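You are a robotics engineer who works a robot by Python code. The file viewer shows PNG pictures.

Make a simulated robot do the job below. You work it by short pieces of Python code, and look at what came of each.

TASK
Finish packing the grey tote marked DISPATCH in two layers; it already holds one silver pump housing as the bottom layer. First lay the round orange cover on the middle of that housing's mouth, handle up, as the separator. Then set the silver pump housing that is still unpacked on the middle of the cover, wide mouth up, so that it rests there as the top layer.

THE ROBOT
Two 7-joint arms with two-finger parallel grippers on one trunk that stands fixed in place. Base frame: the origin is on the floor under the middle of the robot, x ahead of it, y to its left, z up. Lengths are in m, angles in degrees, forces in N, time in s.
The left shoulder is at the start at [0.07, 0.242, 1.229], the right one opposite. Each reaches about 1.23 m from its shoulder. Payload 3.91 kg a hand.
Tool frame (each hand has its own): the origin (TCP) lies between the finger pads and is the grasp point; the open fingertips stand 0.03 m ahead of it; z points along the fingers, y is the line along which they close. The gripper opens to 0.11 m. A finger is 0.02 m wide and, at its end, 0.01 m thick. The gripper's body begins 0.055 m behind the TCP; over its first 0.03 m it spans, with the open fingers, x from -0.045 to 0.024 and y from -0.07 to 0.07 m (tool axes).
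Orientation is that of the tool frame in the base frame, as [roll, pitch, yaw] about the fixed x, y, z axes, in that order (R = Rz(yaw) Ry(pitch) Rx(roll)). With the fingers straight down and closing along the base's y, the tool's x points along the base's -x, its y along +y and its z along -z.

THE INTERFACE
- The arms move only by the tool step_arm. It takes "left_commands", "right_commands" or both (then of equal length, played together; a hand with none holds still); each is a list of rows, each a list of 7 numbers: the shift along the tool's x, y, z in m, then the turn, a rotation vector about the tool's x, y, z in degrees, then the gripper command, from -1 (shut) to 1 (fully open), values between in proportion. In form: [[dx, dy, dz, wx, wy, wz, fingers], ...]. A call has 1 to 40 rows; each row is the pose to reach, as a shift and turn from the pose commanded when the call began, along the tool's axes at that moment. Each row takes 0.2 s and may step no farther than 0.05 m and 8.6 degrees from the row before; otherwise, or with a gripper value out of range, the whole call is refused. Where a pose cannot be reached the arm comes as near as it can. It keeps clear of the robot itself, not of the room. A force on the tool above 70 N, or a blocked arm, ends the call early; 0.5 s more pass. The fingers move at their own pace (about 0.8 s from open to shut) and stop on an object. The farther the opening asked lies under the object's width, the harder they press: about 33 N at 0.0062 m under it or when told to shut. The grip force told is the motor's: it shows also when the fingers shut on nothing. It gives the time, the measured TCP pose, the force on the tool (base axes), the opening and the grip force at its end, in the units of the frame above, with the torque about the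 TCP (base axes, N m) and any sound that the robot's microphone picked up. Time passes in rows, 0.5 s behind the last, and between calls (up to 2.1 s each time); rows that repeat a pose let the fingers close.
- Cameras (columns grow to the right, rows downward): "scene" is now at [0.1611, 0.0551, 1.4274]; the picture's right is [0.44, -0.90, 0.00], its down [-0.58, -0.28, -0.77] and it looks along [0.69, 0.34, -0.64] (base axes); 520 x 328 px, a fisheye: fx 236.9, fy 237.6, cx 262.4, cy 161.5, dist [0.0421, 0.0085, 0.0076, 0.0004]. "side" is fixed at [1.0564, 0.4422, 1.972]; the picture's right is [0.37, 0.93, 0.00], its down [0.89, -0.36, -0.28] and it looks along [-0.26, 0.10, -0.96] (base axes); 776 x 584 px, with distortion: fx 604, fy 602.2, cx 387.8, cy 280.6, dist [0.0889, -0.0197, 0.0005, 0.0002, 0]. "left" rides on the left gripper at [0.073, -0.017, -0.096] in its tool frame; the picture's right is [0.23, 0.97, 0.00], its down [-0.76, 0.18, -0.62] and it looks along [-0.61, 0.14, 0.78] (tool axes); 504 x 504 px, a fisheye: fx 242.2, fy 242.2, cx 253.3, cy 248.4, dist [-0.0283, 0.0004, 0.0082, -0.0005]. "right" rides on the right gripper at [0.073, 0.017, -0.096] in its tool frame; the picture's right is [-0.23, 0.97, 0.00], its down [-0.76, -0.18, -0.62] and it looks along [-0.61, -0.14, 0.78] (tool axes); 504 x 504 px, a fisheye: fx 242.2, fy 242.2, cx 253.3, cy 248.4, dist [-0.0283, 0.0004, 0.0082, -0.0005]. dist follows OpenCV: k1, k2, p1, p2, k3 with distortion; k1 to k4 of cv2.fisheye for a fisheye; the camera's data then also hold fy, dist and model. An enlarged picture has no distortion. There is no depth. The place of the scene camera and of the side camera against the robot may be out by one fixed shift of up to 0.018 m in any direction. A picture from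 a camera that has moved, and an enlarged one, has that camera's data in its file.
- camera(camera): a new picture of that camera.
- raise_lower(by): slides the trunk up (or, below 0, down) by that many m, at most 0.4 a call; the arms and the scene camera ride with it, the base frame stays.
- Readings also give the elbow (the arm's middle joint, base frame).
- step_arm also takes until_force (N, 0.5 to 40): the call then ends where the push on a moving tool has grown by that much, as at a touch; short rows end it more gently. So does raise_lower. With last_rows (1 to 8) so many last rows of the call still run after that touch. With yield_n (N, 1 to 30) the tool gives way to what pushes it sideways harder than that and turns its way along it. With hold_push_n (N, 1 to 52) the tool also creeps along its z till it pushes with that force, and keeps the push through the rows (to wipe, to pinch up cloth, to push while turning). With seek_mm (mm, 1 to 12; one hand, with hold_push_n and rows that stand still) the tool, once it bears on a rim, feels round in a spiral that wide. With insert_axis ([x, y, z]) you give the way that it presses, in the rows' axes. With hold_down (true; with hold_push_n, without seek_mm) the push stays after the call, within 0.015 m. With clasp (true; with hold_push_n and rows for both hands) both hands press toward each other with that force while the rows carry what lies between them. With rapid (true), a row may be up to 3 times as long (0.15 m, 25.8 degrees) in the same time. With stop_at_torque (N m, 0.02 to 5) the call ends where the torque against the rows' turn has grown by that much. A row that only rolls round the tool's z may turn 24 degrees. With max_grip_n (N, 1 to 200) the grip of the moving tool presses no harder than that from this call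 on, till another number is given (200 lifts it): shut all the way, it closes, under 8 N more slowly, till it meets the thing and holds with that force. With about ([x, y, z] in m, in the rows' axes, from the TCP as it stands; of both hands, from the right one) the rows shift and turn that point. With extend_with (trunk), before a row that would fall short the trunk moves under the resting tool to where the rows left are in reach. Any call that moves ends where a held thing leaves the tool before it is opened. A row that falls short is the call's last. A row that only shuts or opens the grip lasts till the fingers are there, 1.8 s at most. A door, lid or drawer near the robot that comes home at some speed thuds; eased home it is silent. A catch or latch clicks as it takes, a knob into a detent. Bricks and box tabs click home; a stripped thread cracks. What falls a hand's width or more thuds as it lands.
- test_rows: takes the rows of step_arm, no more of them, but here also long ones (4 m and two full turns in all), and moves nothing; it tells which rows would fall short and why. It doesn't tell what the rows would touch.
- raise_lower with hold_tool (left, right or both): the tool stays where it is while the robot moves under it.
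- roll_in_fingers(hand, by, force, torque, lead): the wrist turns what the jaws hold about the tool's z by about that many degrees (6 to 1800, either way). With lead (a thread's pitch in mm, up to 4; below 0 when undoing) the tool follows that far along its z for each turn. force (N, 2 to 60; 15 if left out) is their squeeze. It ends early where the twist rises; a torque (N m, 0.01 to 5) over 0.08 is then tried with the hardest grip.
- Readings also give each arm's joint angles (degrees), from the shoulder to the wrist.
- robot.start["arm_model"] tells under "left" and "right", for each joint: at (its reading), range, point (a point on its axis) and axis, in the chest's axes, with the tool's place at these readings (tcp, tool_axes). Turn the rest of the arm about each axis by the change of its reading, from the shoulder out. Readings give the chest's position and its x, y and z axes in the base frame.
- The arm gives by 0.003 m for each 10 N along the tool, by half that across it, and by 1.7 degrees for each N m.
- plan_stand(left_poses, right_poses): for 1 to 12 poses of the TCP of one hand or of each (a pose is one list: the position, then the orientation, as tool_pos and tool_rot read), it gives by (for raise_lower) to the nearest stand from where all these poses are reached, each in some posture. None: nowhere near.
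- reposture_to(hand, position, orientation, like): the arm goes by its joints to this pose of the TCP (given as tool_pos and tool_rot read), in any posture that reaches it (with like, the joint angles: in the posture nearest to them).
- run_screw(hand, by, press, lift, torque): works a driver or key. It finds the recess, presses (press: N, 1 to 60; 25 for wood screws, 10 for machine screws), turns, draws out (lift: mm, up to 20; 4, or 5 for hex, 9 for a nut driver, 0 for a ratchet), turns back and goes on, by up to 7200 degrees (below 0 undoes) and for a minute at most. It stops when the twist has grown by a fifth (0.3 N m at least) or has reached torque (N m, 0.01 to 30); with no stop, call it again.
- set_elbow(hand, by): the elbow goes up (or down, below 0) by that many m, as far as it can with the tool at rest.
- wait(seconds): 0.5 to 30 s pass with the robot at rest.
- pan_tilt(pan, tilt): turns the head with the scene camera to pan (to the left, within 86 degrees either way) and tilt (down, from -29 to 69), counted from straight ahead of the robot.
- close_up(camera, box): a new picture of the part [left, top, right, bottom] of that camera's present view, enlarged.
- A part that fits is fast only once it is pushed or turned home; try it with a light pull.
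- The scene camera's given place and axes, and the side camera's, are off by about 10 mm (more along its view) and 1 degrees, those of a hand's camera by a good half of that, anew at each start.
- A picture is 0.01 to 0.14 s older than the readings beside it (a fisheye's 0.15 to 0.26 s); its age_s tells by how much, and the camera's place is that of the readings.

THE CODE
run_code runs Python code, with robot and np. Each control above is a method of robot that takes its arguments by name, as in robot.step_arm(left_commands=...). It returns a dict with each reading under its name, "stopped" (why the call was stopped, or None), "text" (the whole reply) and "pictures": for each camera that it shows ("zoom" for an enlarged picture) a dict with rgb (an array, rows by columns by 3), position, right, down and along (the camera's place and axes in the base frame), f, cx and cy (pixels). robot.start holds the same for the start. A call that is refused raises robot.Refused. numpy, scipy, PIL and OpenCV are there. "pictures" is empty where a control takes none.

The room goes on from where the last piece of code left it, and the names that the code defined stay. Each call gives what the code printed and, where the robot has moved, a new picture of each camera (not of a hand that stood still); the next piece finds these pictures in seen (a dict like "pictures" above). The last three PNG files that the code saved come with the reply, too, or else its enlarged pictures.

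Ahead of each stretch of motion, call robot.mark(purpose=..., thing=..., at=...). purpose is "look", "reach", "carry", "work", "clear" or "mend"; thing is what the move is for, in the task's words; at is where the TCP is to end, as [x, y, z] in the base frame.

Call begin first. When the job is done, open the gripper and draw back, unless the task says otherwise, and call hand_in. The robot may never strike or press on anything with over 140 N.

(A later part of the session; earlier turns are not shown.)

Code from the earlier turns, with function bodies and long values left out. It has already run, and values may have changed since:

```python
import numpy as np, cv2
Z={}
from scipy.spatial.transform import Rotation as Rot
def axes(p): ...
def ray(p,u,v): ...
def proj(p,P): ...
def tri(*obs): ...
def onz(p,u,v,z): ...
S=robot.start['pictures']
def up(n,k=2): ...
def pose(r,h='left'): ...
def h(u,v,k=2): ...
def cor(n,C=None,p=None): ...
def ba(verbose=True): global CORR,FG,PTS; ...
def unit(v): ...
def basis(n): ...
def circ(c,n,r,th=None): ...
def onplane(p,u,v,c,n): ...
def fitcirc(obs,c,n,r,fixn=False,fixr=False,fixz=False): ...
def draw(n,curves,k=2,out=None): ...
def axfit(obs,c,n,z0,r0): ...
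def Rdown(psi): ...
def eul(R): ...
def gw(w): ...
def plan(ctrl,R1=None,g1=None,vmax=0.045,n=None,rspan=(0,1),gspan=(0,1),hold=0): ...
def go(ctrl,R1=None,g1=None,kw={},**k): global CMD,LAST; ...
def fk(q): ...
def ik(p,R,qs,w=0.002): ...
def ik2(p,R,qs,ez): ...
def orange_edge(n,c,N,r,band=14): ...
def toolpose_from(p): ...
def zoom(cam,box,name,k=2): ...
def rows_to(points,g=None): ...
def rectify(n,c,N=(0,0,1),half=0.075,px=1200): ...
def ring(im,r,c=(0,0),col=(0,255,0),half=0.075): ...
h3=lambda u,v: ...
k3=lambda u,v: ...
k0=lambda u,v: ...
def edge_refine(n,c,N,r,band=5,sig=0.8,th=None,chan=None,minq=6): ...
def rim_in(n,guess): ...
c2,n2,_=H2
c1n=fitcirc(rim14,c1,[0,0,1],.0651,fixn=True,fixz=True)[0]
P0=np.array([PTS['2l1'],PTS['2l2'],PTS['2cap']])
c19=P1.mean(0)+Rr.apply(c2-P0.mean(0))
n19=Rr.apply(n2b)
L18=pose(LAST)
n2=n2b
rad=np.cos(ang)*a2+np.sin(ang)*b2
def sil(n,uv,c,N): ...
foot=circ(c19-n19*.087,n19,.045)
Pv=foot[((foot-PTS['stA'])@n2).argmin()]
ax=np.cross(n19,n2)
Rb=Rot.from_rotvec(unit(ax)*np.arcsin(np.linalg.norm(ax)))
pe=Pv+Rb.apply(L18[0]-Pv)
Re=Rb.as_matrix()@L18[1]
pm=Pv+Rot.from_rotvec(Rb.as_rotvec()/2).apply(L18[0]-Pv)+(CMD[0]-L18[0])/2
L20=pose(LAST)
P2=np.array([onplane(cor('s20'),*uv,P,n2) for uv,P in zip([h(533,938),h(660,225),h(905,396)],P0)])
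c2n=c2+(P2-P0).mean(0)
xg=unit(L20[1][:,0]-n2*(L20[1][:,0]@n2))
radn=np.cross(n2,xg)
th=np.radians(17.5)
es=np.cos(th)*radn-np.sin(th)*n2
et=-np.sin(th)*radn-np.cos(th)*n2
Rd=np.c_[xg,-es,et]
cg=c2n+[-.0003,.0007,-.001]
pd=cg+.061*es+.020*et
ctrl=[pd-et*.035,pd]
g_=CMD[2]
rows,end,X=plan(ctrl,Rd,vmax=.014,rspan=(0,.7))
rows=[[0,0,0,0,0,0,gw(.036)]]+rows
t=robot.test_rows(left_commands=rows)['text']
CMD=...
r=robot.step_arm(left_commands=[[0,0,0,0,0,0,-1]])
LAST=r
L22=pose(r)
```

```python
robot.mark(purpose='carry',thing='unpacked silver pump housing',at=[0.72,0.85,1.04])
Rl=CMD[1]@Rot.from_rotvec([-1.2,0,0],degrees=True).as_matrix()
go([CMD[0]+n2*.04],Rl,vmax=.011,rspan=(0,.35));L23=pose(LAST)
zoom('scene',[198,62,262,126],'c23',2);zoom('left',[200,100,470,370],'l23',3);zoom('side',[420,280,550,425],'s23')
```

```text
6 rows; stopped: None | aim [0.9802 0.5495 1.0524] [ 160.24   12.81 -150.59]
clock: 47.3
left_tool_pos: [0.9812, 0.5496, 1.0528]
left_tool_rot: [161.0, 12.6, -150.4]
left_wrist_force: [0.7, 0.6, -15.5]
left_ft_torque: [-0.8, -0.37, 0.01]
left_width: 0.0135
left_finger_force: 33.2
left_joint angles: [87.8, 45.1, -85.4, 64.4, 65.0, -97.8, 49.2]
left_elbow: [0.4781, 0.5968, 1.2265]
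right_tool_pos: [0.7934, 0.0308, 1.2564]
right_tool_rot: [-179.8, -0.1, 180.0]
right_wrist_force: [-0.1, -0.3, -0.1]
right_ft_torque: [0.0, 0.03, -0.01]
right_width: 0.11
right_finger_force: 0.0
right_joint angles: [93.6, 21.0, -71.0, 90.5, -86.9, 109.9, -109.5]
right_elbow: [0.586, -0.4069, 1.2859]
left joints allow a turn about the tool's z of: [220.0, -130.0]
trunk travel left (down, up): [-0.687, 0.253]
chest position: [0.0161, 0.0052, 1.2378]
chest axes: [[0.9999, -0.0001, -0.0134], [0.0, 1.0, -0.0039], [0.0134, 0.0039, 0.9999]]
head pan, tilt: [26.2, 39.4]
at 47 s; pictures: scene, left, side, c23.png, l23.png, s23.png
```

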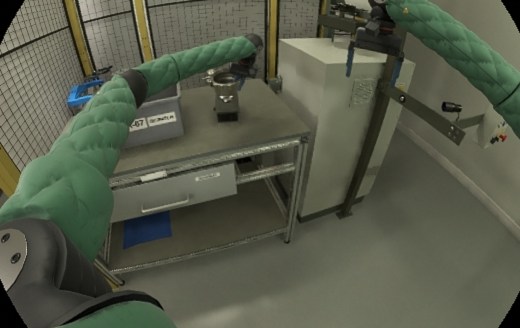

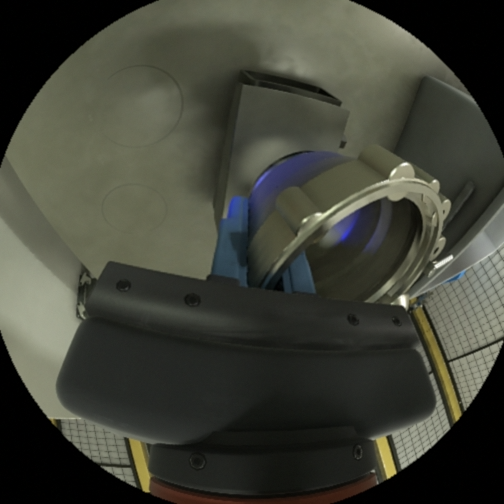

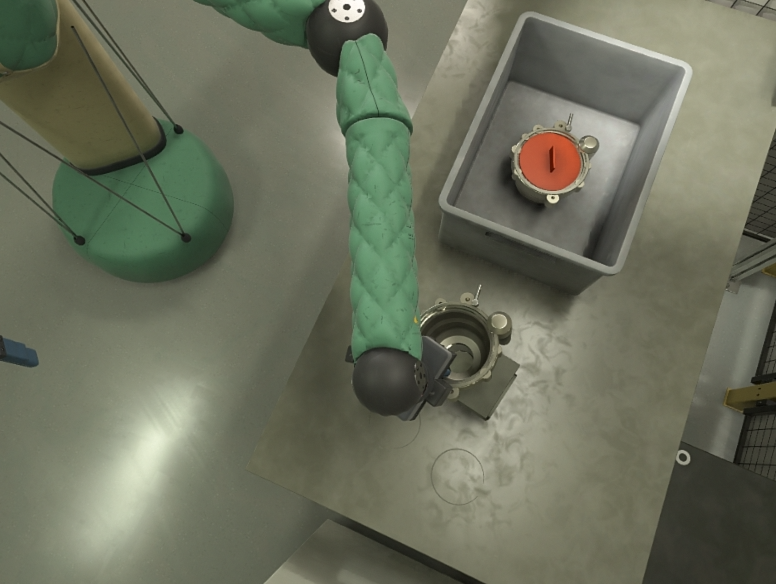

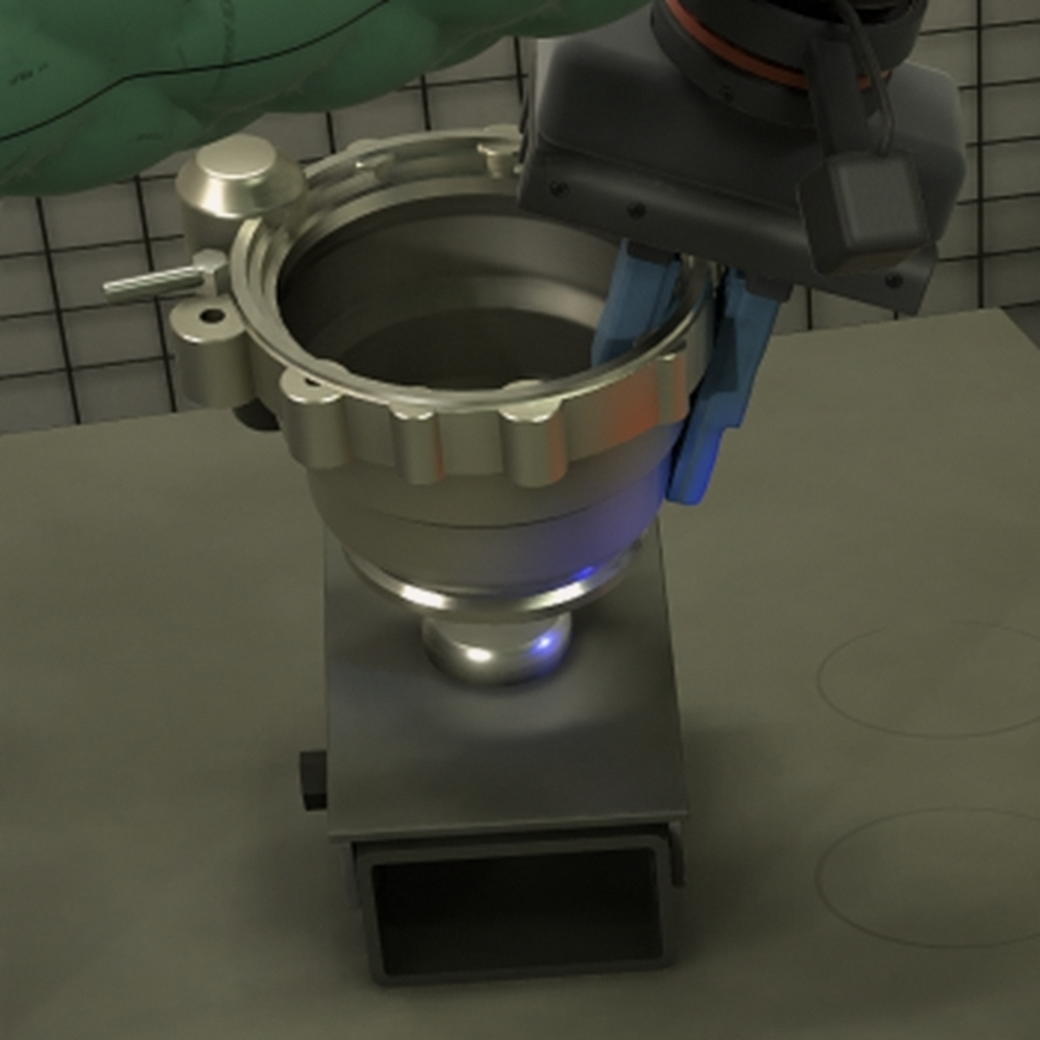

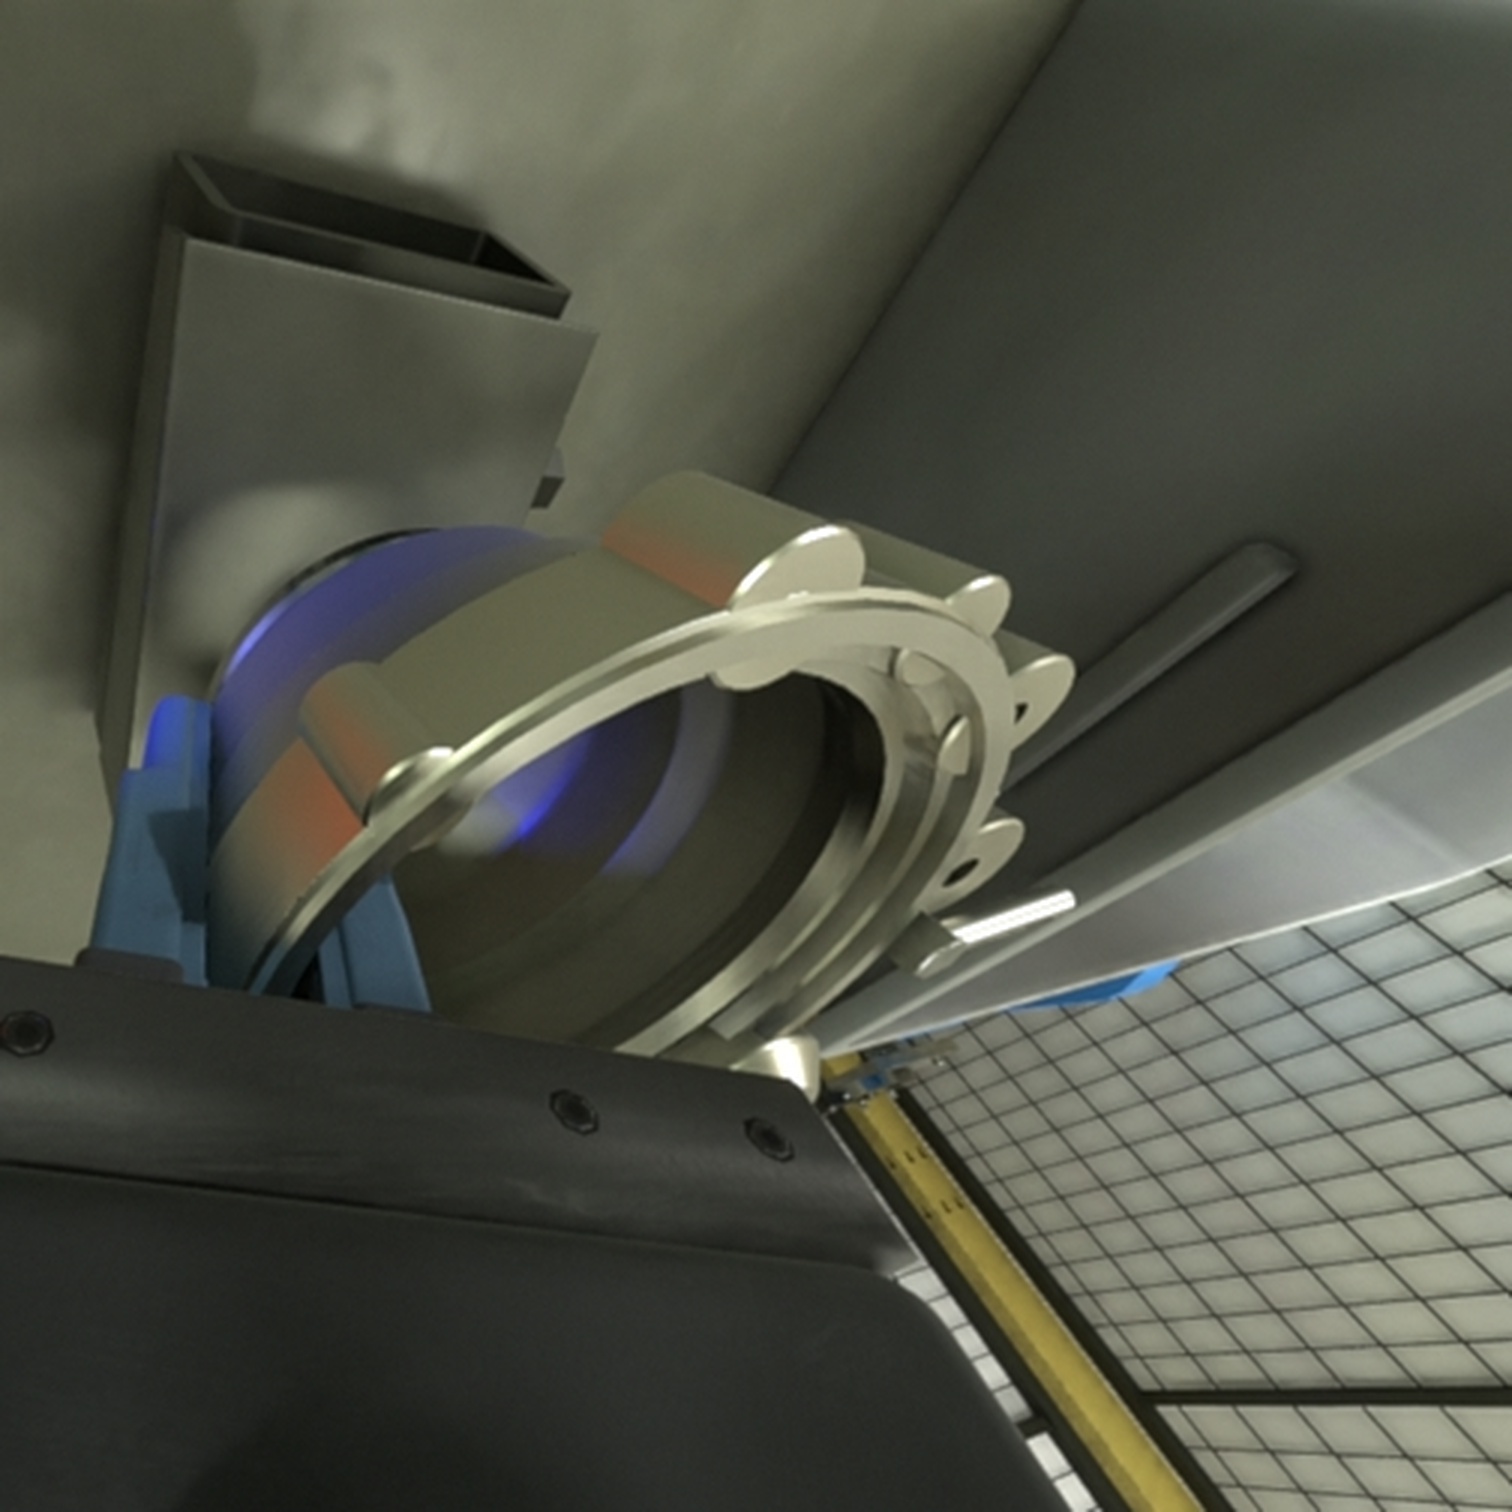

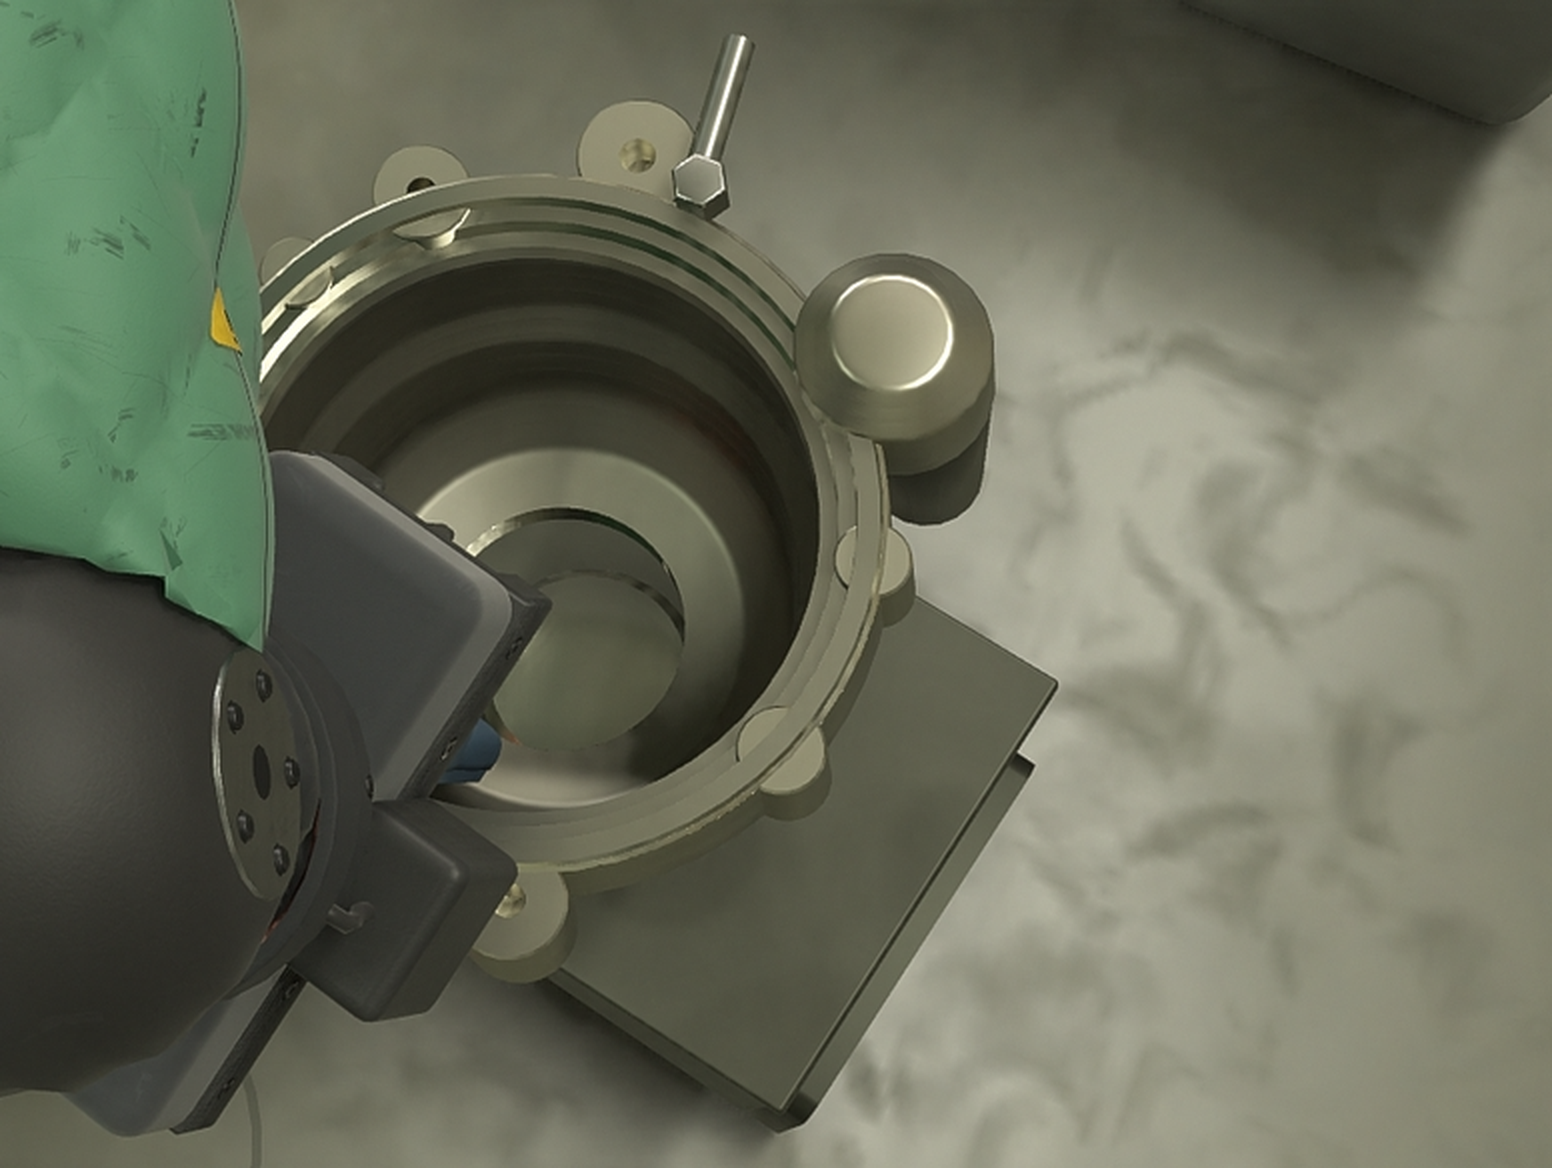

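```python
tp22=toolpose_from(Z['l22']);T22=((tp22[0]+L22[0])/2,Rot.from_matrix([tp22[1],L22[1]]).mean().as_matrix())
rim22={'l22':[h3(870,588),h3(1014,725),h3(730,611),h3(456,759),h3(366,829),h3(600,664),h3(945,599),h3(993,636),h3(995,808),h3(920,912),h3(800,1032),h3(245,990),h3(300,898)]}
a22=fitcirc(rim22,c2n,n2,.0655,fixr=True,fixn=True)
print((a22[0]-tp22[0])@tp22[1],(c2n-T22[0])@T22[1])
ct=((a22[0]-tp22[0])@tp22[1]+(c2n-T22[0])@T22[1])/2;nt=n2@T22[1];print(ct,nt)
nc=unit([.056,.044,1]);
A=onz(cor('s15'),*h(823,331),c1n[2]+.0165);B=onz(cor('s15'),*h(836,622),c1n[2]+.015);print(A-c1n,B-c1n,(A+B)/2-nc*.0195-c1n)
cb=(A+B)/2-nc*.0195
def Rplace(beta,n=nc):
    r=unit([np.cos(np.radians(beta)),np.sin(np.radians(beta)),0]);r=unit(r-n*(r@n))
    rt=unit(np.array([0,-1,0])+nt*nt[1])
    return np.c_[r,np.cross(n,r),n]@np.c_[rt,np.cross(nt,rt),nt].T
def boxpts(x,y,z,k=9): return np.array(np.meshgrid(np.linspace(*x,k),np.linspace(*y,k),np.linspace(*z,k))).reshape(3,-1).T
BX=[((-.024,.024),(-.062,.062),(-.1,-.055)),((-.047,-.024),(-.018,.018),(-.1,-.06)),((-.035,.035),(-.035,.035),(-.14,-.1)),((-.045,.045),(-.045,.045),(-.235,-.145)),((.06,.1),(-.037,.003),(-.125,-.085)),((-.01,.01),(-.022,.022),(-.055,.03))]
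GP=np.vstack([boxpts(*b) for b in BX])
TC=[onz(cor('s',p=S['side']),*uv,1.09) for uv in [(450,205),(612,265),(685,70),(528,19)]];print(TC)
def wallclear(P):
    d=[]
    for i in range(4):
        e=unit((TC[(i+1)%4]-TC[i])[:2]);d.append((P[:,:2]-TC[i][:2])@np.array([-e[1],e[0]]))
    d=np.min(d,0);dz=np.maximum(P[:,2]-1.09,0)
    dh=np.where(d>0,d,np.maximum(-d-.02,0));return np.hypot(dh,dz).min()
for beta in [-60,-70,-80,-90,-100,-110,-120,-10,0,10]:
    R=Rplace(beta);p=cb+nc*.087-R@ct;P=p+GP@R.T
    vis=[]
    for X in [A,B,cb+nc*.007+(A-B)*.56,cb+nc*.007-(A-B)*.56]:
        Lr=((X+np.outer(np.linspace(0,.4,200),unit(cor('s15')['position']-X)))-p)@R
        vis.append(not any(((Lr>=[b[0][0],b[1][0],b[2][0]])&(Lr<=[b[0][1],b[1][1],b[2][1]])).all(1).any() for b in BX))
    q,e=ik(p,R,np.array([95,70,-90,70,70,-100,0.]));print(beta,p,'clear %.3f'%wallclear(P),vis,q.round(),round(e,3))
```

```text
c [0.954  0.5933 1.0522] n [-0.184  -0.125   0.9749] tilt 12.85 r 0.0655 med 0.14
[ 0.0007  0.0593 -0.023 ] [-0.0007  0.0595 -0.0223]
[ 0.      0.0594 -0.0226] [ 0.0031  0.2862 -0.9582]
[-0.0191  0.0093  0.0165] [ 0.02   -0.0074  0.015 ] [-0.0006  0.0001 -0.0037]
[array([0.7461, 0.6714, 1.09  ]), array([0.9266, 0.8568, 1.09  ]), array([0.6721, 1.1148, 1.09  ]), array([0.4847, 0.925 , 1.09  ])]
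-60 [0.7271 0.8527 1.0354] clear 0.026 [False, False, False, False] [  89.   72.  -90.   69.   78. -100.   25.] 0.0
-70 [0.7191 0.849  1.036 ] clear 0.025 [False, False, False, False] [ 90.  74. -91.  73.  77. -97.  17.] 0.0
-80 [0.7107 0.8467 1.0366] clear 0.025 [False, False, False, False] [ 90.  77. -91.  76.  76. -95.   9.] 0.0
-90 [0.702  0.846  1.0371] clear 0.025 [False, False, False, True] [ 90.  79. -91.  79.  76. -92.  -0.] 0.0
-100 [0.6932 0.8468 1.0376] clear 0.014 [False, True, False, True] [ 91.  81. -92.  81.  76. -90.  -9.] 0.0
-110 [0.6847 0.849  1.038 ] clear 0.007 [True, True, True, True] [ 91.  82. -92.  83.  77. -87. -19.] 0.0
-120 [0.6768 0.8528 1.0382] clear 0.003 [True, True, True, True] [ 91.  84. -92.  84.  78. -84. -29.] 0.0
-10 [0.7515 0.8874 1.0325] clear 0.030 [True, False, True, False] [  87.   63.  -87.   46.   83. -108.   62.] 0.001
0 [0.7522 0.8962 1.0321] clear 0.015 [True, True, True, True] [  87.   62.  -86.   42.   84. -109.   69.] 0.001
10 [0.7515 0.9049 1.0318] clear 0.004 [True, True, True, True] [  86.   60.  -85.   37.   85. -110.   76.] 0.001
at 47 s; pictures: none, as the robot has not moved
```

```python
Rf=Rplace(-80);pf=cb+nc*.087-Rf@ct
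sag=Rot.from_rotvec([-1.0,0,0],degrees=True).as_matrix()
HP=np.vstack([circ(ct+nt*z,nt,r)[::6] for r,z in [(.08,0),(.08,-.025),(.057,-.045),(.051,-.07),(.046,-.087)]]+[(np.array([P2[2],P2[2]-n2*.06,P2[1]+(P2[1]-c2n)*.45])-T22[0])@T22[1]])
phv=pf+nc*.05
ctrl=[CMD[0]+[-.02,-.01,.17],[.87,.66,1.215],phv+[0,0,.17],phv]
rows,end,X=plan(ctrl,Rf@sag,vmax=.03,rspan=(.15,.85))
for row,x in zip(rows,X):
    R=CMD[1]@Rot.from_rotvec(row[3:6],degrees=True).as_matrix();print(x,round(wallclear(x+HP@R.T),3),round(wallclear(x+GP@R.T),3))
print(len(rows),robot.test_rows(left_commands=rows)['text'])
```

```text
[0.9799 0.5494 1.0545] 0.079 0.186
[0.9792 0.5491 1.0604] 0.079 0.187
[0.9777 0.549  1.07  ] 0.079 0.188
[0.9754 0.5494 1.0827] 0.081 0.189
[0.9717 0.5509 1.0982] 0.085 0.191
[0.9662 0.5543 1.1158] 0.09 0.188
[0.9584 0.5606 1.1343] 0.098 0.18
[0.9477 0.5706 1.1524] 0.101 0.169
[0.9345 0.5843 1.1686] 0.089 0.155
[0.9191 0.6012 1.1822] 0.076 0.14
[0.9022 0.6206 1.1928] 0.066 0.125
[0.8843 0.6416 1.2008] 0.063 0.112
[0.8658 0.6636 1.2062] 0.066 0.102
[0.847  0.6863 1.2095] 0.069 0.095
[0.8281 0.7091 1.2105] 0.071 0.087
[0.8096 0.7318 1.2093] 0.071 0.084
[0.7915 0.7538 1.2059] 0.072 0.081
[0.7743 0.7748 1.1999] 0.079 0.083
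[0.7584 0.7942 1.1911] 0.09 0.09
[0.7444 0.8114 1.1794] 0.09 0.099
[0.7328 0.8254 1.165 ] 0.087 0.094
[0.7243 0.8358 1.1487] 0.077 0.089
[0.7187 0.8426 1.1321] 0.068 0.087
[0.7156 0.8463 1.1169] 0.06 0.078
[0.7142 0.8481 1.1042] 0.053 0.068
[0.7136 0.8488 1.0946] 0.05 0.061
[0.7135 0.8489 1.0886] 0.048 0.057
[0.7135 0.8489 1.0865] 0.048 0.055
28 every row is in reach
at 47 s; pictures: scene, side
```

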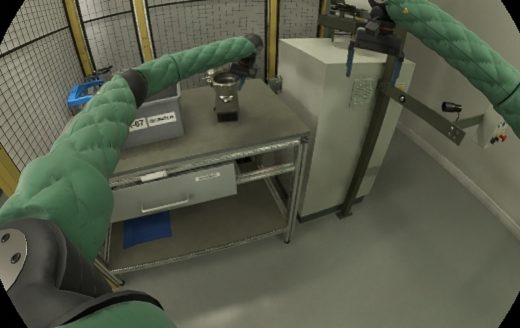

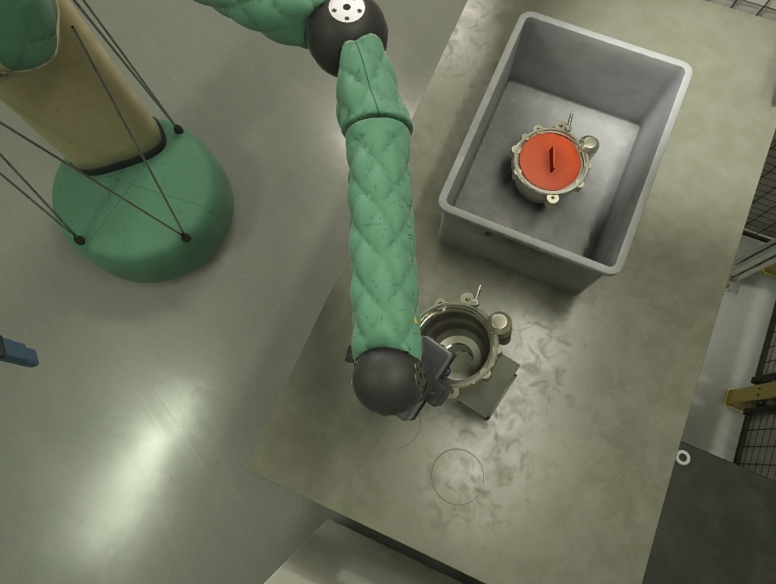

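```python
robot.mark(purpose='carry',thing='unpacked silver pump housing',at=pf.tolist())
go(ctrl,Rf@sag,vmax=.03,rspan=(.15,.85));L24=pose(LAST)
zoom('scene',[108,58,168,118],'c24',2);zoom('left',[200,100,470,370],'l24',3);zoom('side',[500,95,625,220],'s24');zoom('left',[190,80,370,260],'l24b',3)
```

```text
28 rows; stopped: None | aim [0.7135 0.8489 1.0865] [ 164.29   -3.77 -169.95]
clock: 53.4
left_tool_pos: [0.7132, 0.8483, 1.0861]
left_tool_rot: [164.0, -4.0, -169.9]
left_wrist_force: [-0.3, 0.0, -15.8]
left_ft_torque: [-0.93, -0.07, 0.0]
left_width: 0.0135
left_finger_force: 32.8
left_joint angles: [90.2, 77.5, -85.8, 78.4, 73.7, -100.5, 8.6]
left_elbow: [0.2248, 0.7639, 1.2448]
right_tool_pos: [0.7932, 0.0307, 1.2562]
right_tool_rot: [-179.8, -0.1, 180.0]
right_wrist_force: [-0.6, -0.3, 0.3]
right_ft_torque: [0.02, 0.02, 0.0]
right_width: 0.11
right_finger_force: 0.0
right_joint angles: [93.1, 21.2, -71.0, 90.4, -87.2, 109.8, -109.9]
right_elbow: [0.5869, -0.4043, 1.2841]
left joints allow a turn about the tool's z of: [180.0, -160.0]
trunk travel left (down, up): [-0.687, 0.253]
chest position: [0.0137, 0.0085, 1.2419]
chest axes: [[0.9999, -0.0001, -0.0108], [0.0, 1.0, -0.0062], [0.0108, 0.0062, 0.9999]]
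head pan, tilt: [26.2, 39.3]
at 53 s; pictures: scene, left, side, l24.png, s24.png, l24b.png
```

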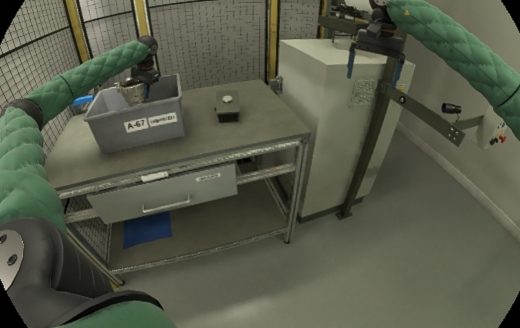

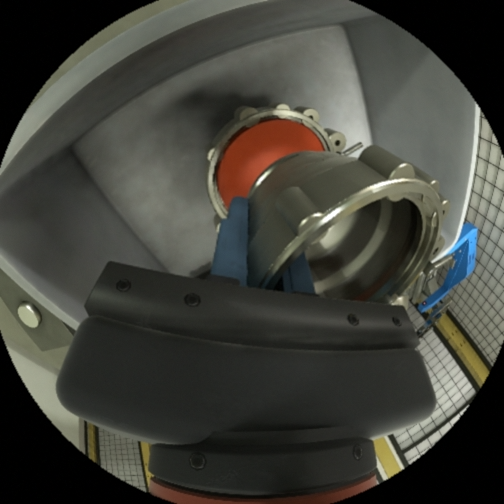

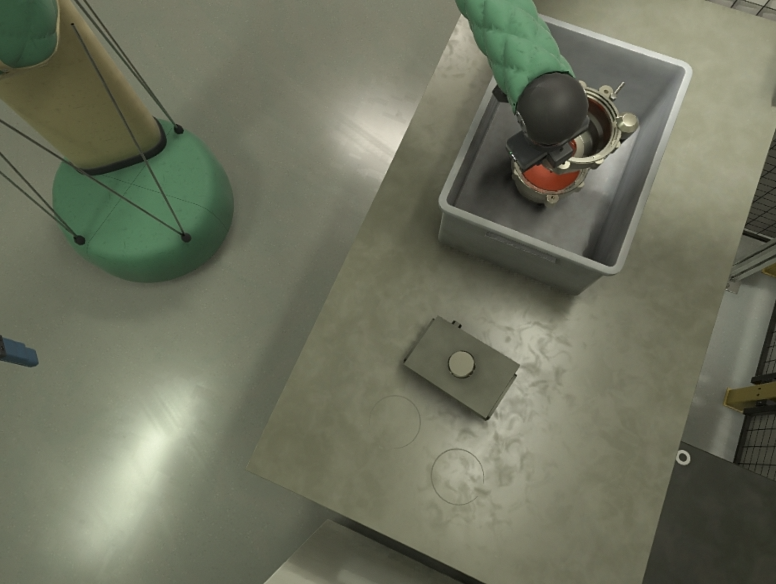

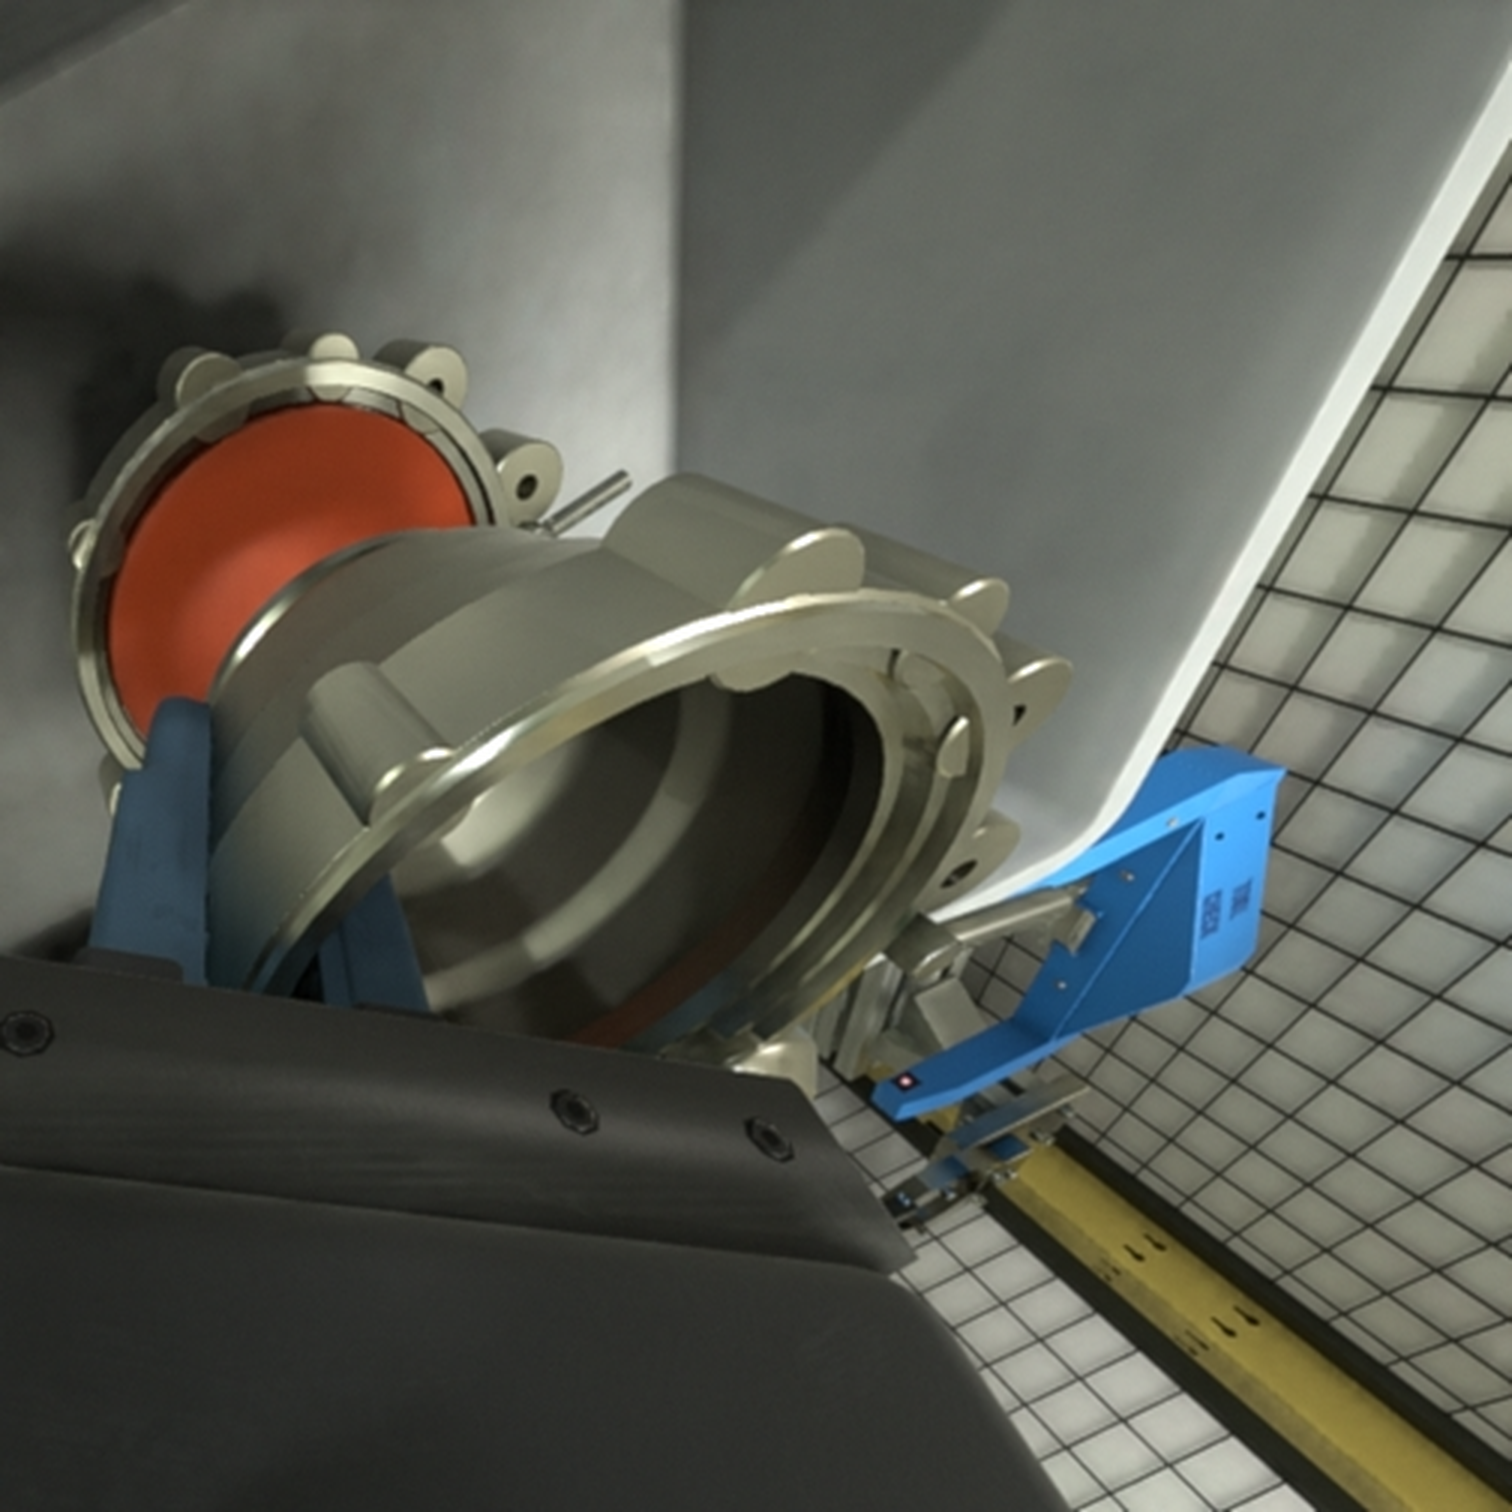

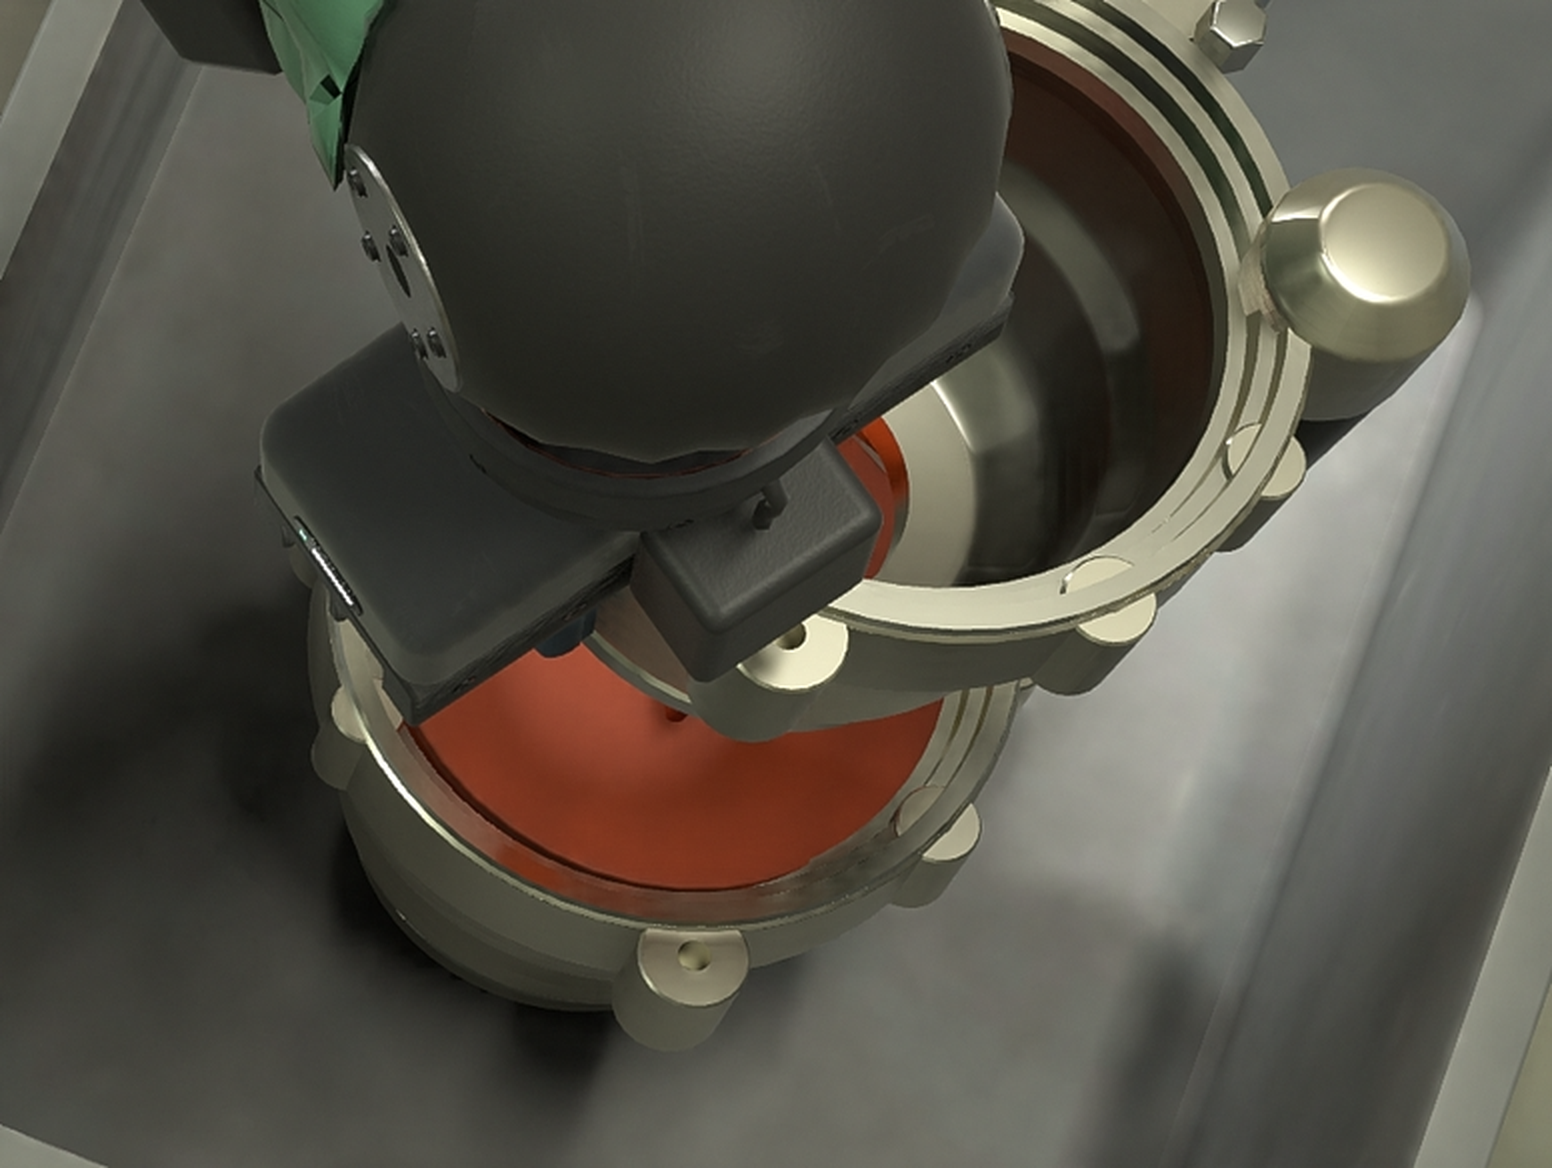

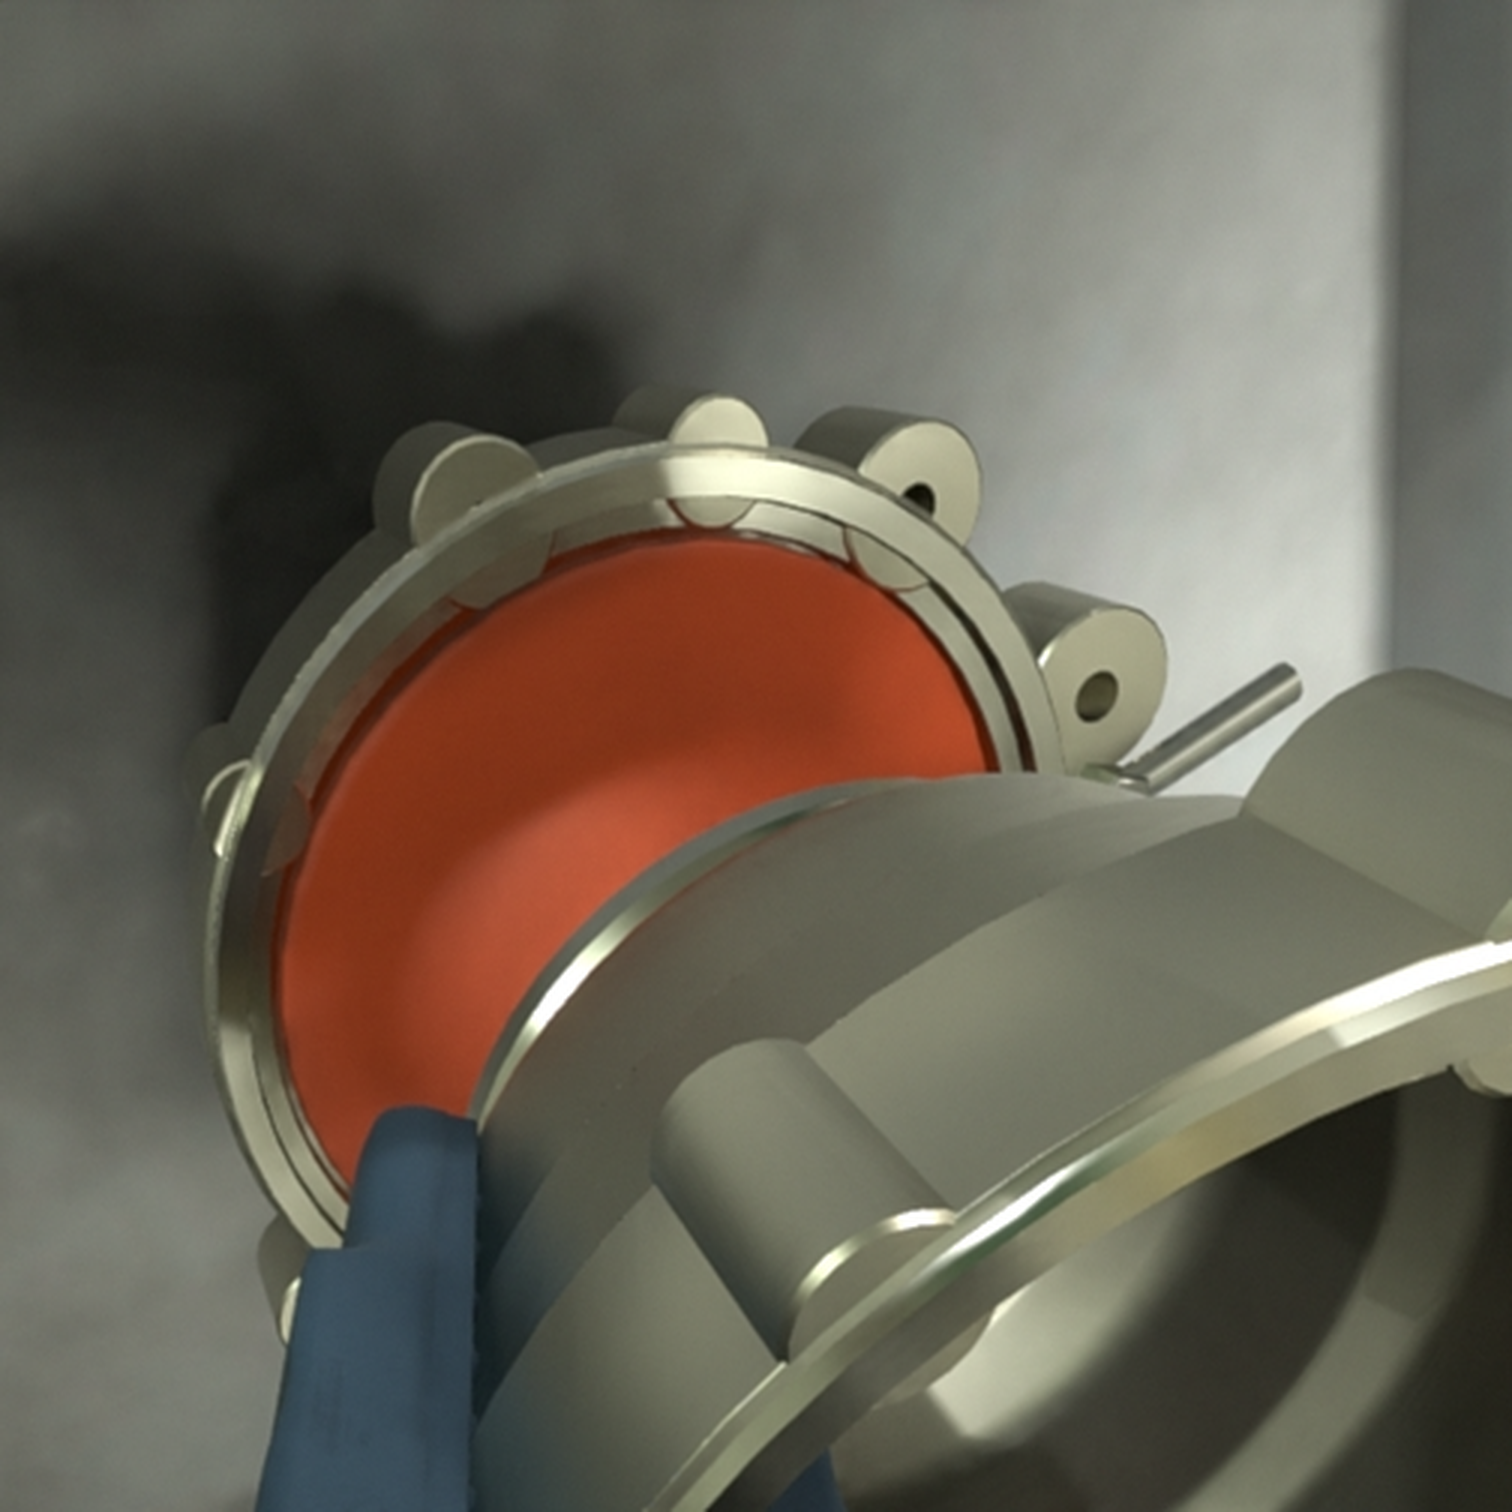

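```python
uh=unit((B-A)*[1,1,0]);vh=np.cross([0,0,1],uh)
def report(lab,f,base):
    w=f-base;hgt=w@nc;e=w-nc*hgt;print(lab,'height %.4f along %.4f across %.4f'%(hgt,e@uh,e@vh),e);return e,hgt
tp=toolpose_from(Z['l24b']);nh=tp[1]@nt;print(nh,nc)
r1={'l24b':[h3(720,443),h3(204,990),h3(412,547),h3(540,472),h3(250,762),h3(218,858),h3(240,1150),h3(303,1252),h3(860,472),h3(965,548),h3(1040,665),h3(1064,768),h3(320,640)]}
a1=fitcirc(r1,c1n,[0,0,1],.0655,fixr=True,fixn=True);print(onz(cor('l24b'),*h3(1096,696),a1[0][2]-.002)-a1[0],onz(cor('s15'),*h(910,79),c1n[2]-.002)-c1n)
rh={'l24':[h3(870,589),h3(1013,727),h3(730,611),h3(456,759),h3(366,829),h3(600,664),h3(945,600),h3(993,638),h3(994,810),h3(919,913),h3(800,1033),h3(245,990),h3(300,898)]}
ah=fitcirc(rh,tp[0]+tp[1]@ct,nh,.0655,fixr=True,fixn=True);print('ct',(ah[0]-tp[0])@tp[1])
base=a1[0]+cb-c1n
report('hand rim',ah[0]-nh*.087,base)
fo={'l24b':[h3(470,1112),h3(520,1005),h3(600,915),h3(700,838),h3(800,793),h3(900,778)]}
zf=axfit(fo,ah[0],nh,-.085,.045)
ff=fitcirc(fo,ah[0]-nh*.085,nh,.045,fixn=True,fixz=True);report('hand foot',ff[0]-nh*.002,base)
cvv=fitcirc({'l24b':[h3(700,535),h3(275,980),h3(310,825),h3(380,700),h3(475,610),h3(550,570),h3(850,568),h3(940,640),h3(997,765),h3(300,1105),h3(350,1195)]},base,nc,.0554,fixr=True,fixn=True);print(cvv[0]-a1[0])
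report('kin',L24[0]+L24[1]@(ct-nt*.087),cb)
zr=c1n[2]+ah[0][2]-a1[0][2]
rs={'s24':[h(1225,72),h(1287,187),h(1308,350),h(1296,436),h(1265,497),h(1150,594),h(1077,625),h(960,642),h(845,630),h(1170,15)]}
asd=fitcirc(rs,np.r_[ah[0][:2],zr],nh,.0655,fixn=True,fixz=True,fixr=True);report('side rim',asd[0]-nh*.087,cb)
hs=fitcirc({'s24':[h(884,416),h(905,462),h(909,500),h(897,548),h(874,580)]},asd[0]-nh*.080,nh,.0244,fixn=True,fixz=True,fixr=True);report('side hole',hs[0]-nh*.007,cb)
```

```text
[0.0634 0.0237 0.9977] [0.0559 0.0439 0.9975]
c [0.6975 0.896  0.9901] n [-0.  0.  1.] tilt 0.00 r 0.0655 med 0.15
[-0.0558  0.0467 -0.002 ] [-0.057   0.0464 -0.002 ]
c [0.706  0.9003 1.1238] n [0.0634 0.0237 0.9977] tilt 3.88 r 0.0655 med 0.14
ct [ 0.0006  0.0595 -0.0228]
hand rim height 0.0507 along 0.0008 across 0.0002 [ 0.0008 -0.0001 -0.    ]
z,r [-0.0837  0.045 ] [ 0.1  0.2 -0.2 -0.1  0.1 -0.1]
c [0.7015 0.8994 1.039 ] n [0.0634 0.0237 0.9977] tilt 3.88 r 0.0456 med 0.02
hand foot height 0.0508 along 0.0011 across 0.0016 [ 0.0016  0.001  -0.0001]
c [0.6966 0.8952 0.9893] n [0.0559 0.0439 0.9975] tilt 4.07 r 0.0554 med 0.12
[-0.0009 -0.0008 -0.0008]
kin height 0.0507 along -0.0008 across 0.0001 [-0.0007  0.0004  0.    ]
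c [0.7092 0.899  1.1241] n [0.0634 0.0237 0.9977] tilt 3.88 r 0.0655 med 0.19
side rim height 0.0508 along 0.0013 across 0.0011 [ 0.0016  0.0005 -0.0001]
c [0.7035 0.8975 1.0443] n [0.0634 0.0237 0.9977] tilt 3.88 r 0.0244 med 0.03
side hole height 0.0508 along 0.0006 across 0.0012 [ 0.001   0.0008 -0.0001]
at 53 s; pictures: none, as the robot has not moved
```

```python
ft=ct-nt*.087
fnow=CMD[0]+CMD[1]@ft
ftar=fnow-uh*.0009-vh*.001-nc*(.0508-.025)
go([ftar-Rf@ft],Rf,vmax=.009);L25=pose(LAST)
```

```text
4 rows; stopped: None | aim [0.7107 0.8481 1.0616] [ 165.29   -3.77 -169.95]
clock: 54.7
left_tool_pos: [0.7118, 0.8469, 1.0601]
left_tool_rot: [165.1, -3.9, -169.8]
left_wrist_force: [0.2, 1.0, -16.2]
left_ft_torque: [-0.95, -0.07, 0.03]
left_width: 0.0135
left_finger_force: 33.1
left_joint angles: [87.9, 77.9, -85.8, 78.8, 74.8, -97.8, 9.2]
left_elbow: [0.2214, 0.7658, 1.2385]
right_tool_pos: [0.7932, 0.0307, 1.2562]
right_tool_rot: [-179.8, -0.1, 180.0]
right_wrist_force: [0.3, 0.0, 0.9]
right_ft_torque: [0.01, 0.0, -0.01]
right_width: 0.11
right_finger_force: 0.0
right_joint angles: [93.1, 21.2, -71.0, 90.4, -87.2, 109.8, -109.9]
right_elbow: [0.5869, -0.4043, 1.2841]
left joints allow a turn about the tool's z of: [180.0, -160.0]
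trunk travel left (down, up): [-0.687, 0.253]
chest position: [0.0137, 0.0085, 1.2419]
chest axes: [[0.9999, -0.0001, -0.0108], [0.0, 1.0, -0.0062], [0.0108, 0.0062, 0.9999]]
head pan, tilt: [26.2, 39.3]
at 55 s; pictures: scene, left, side
```

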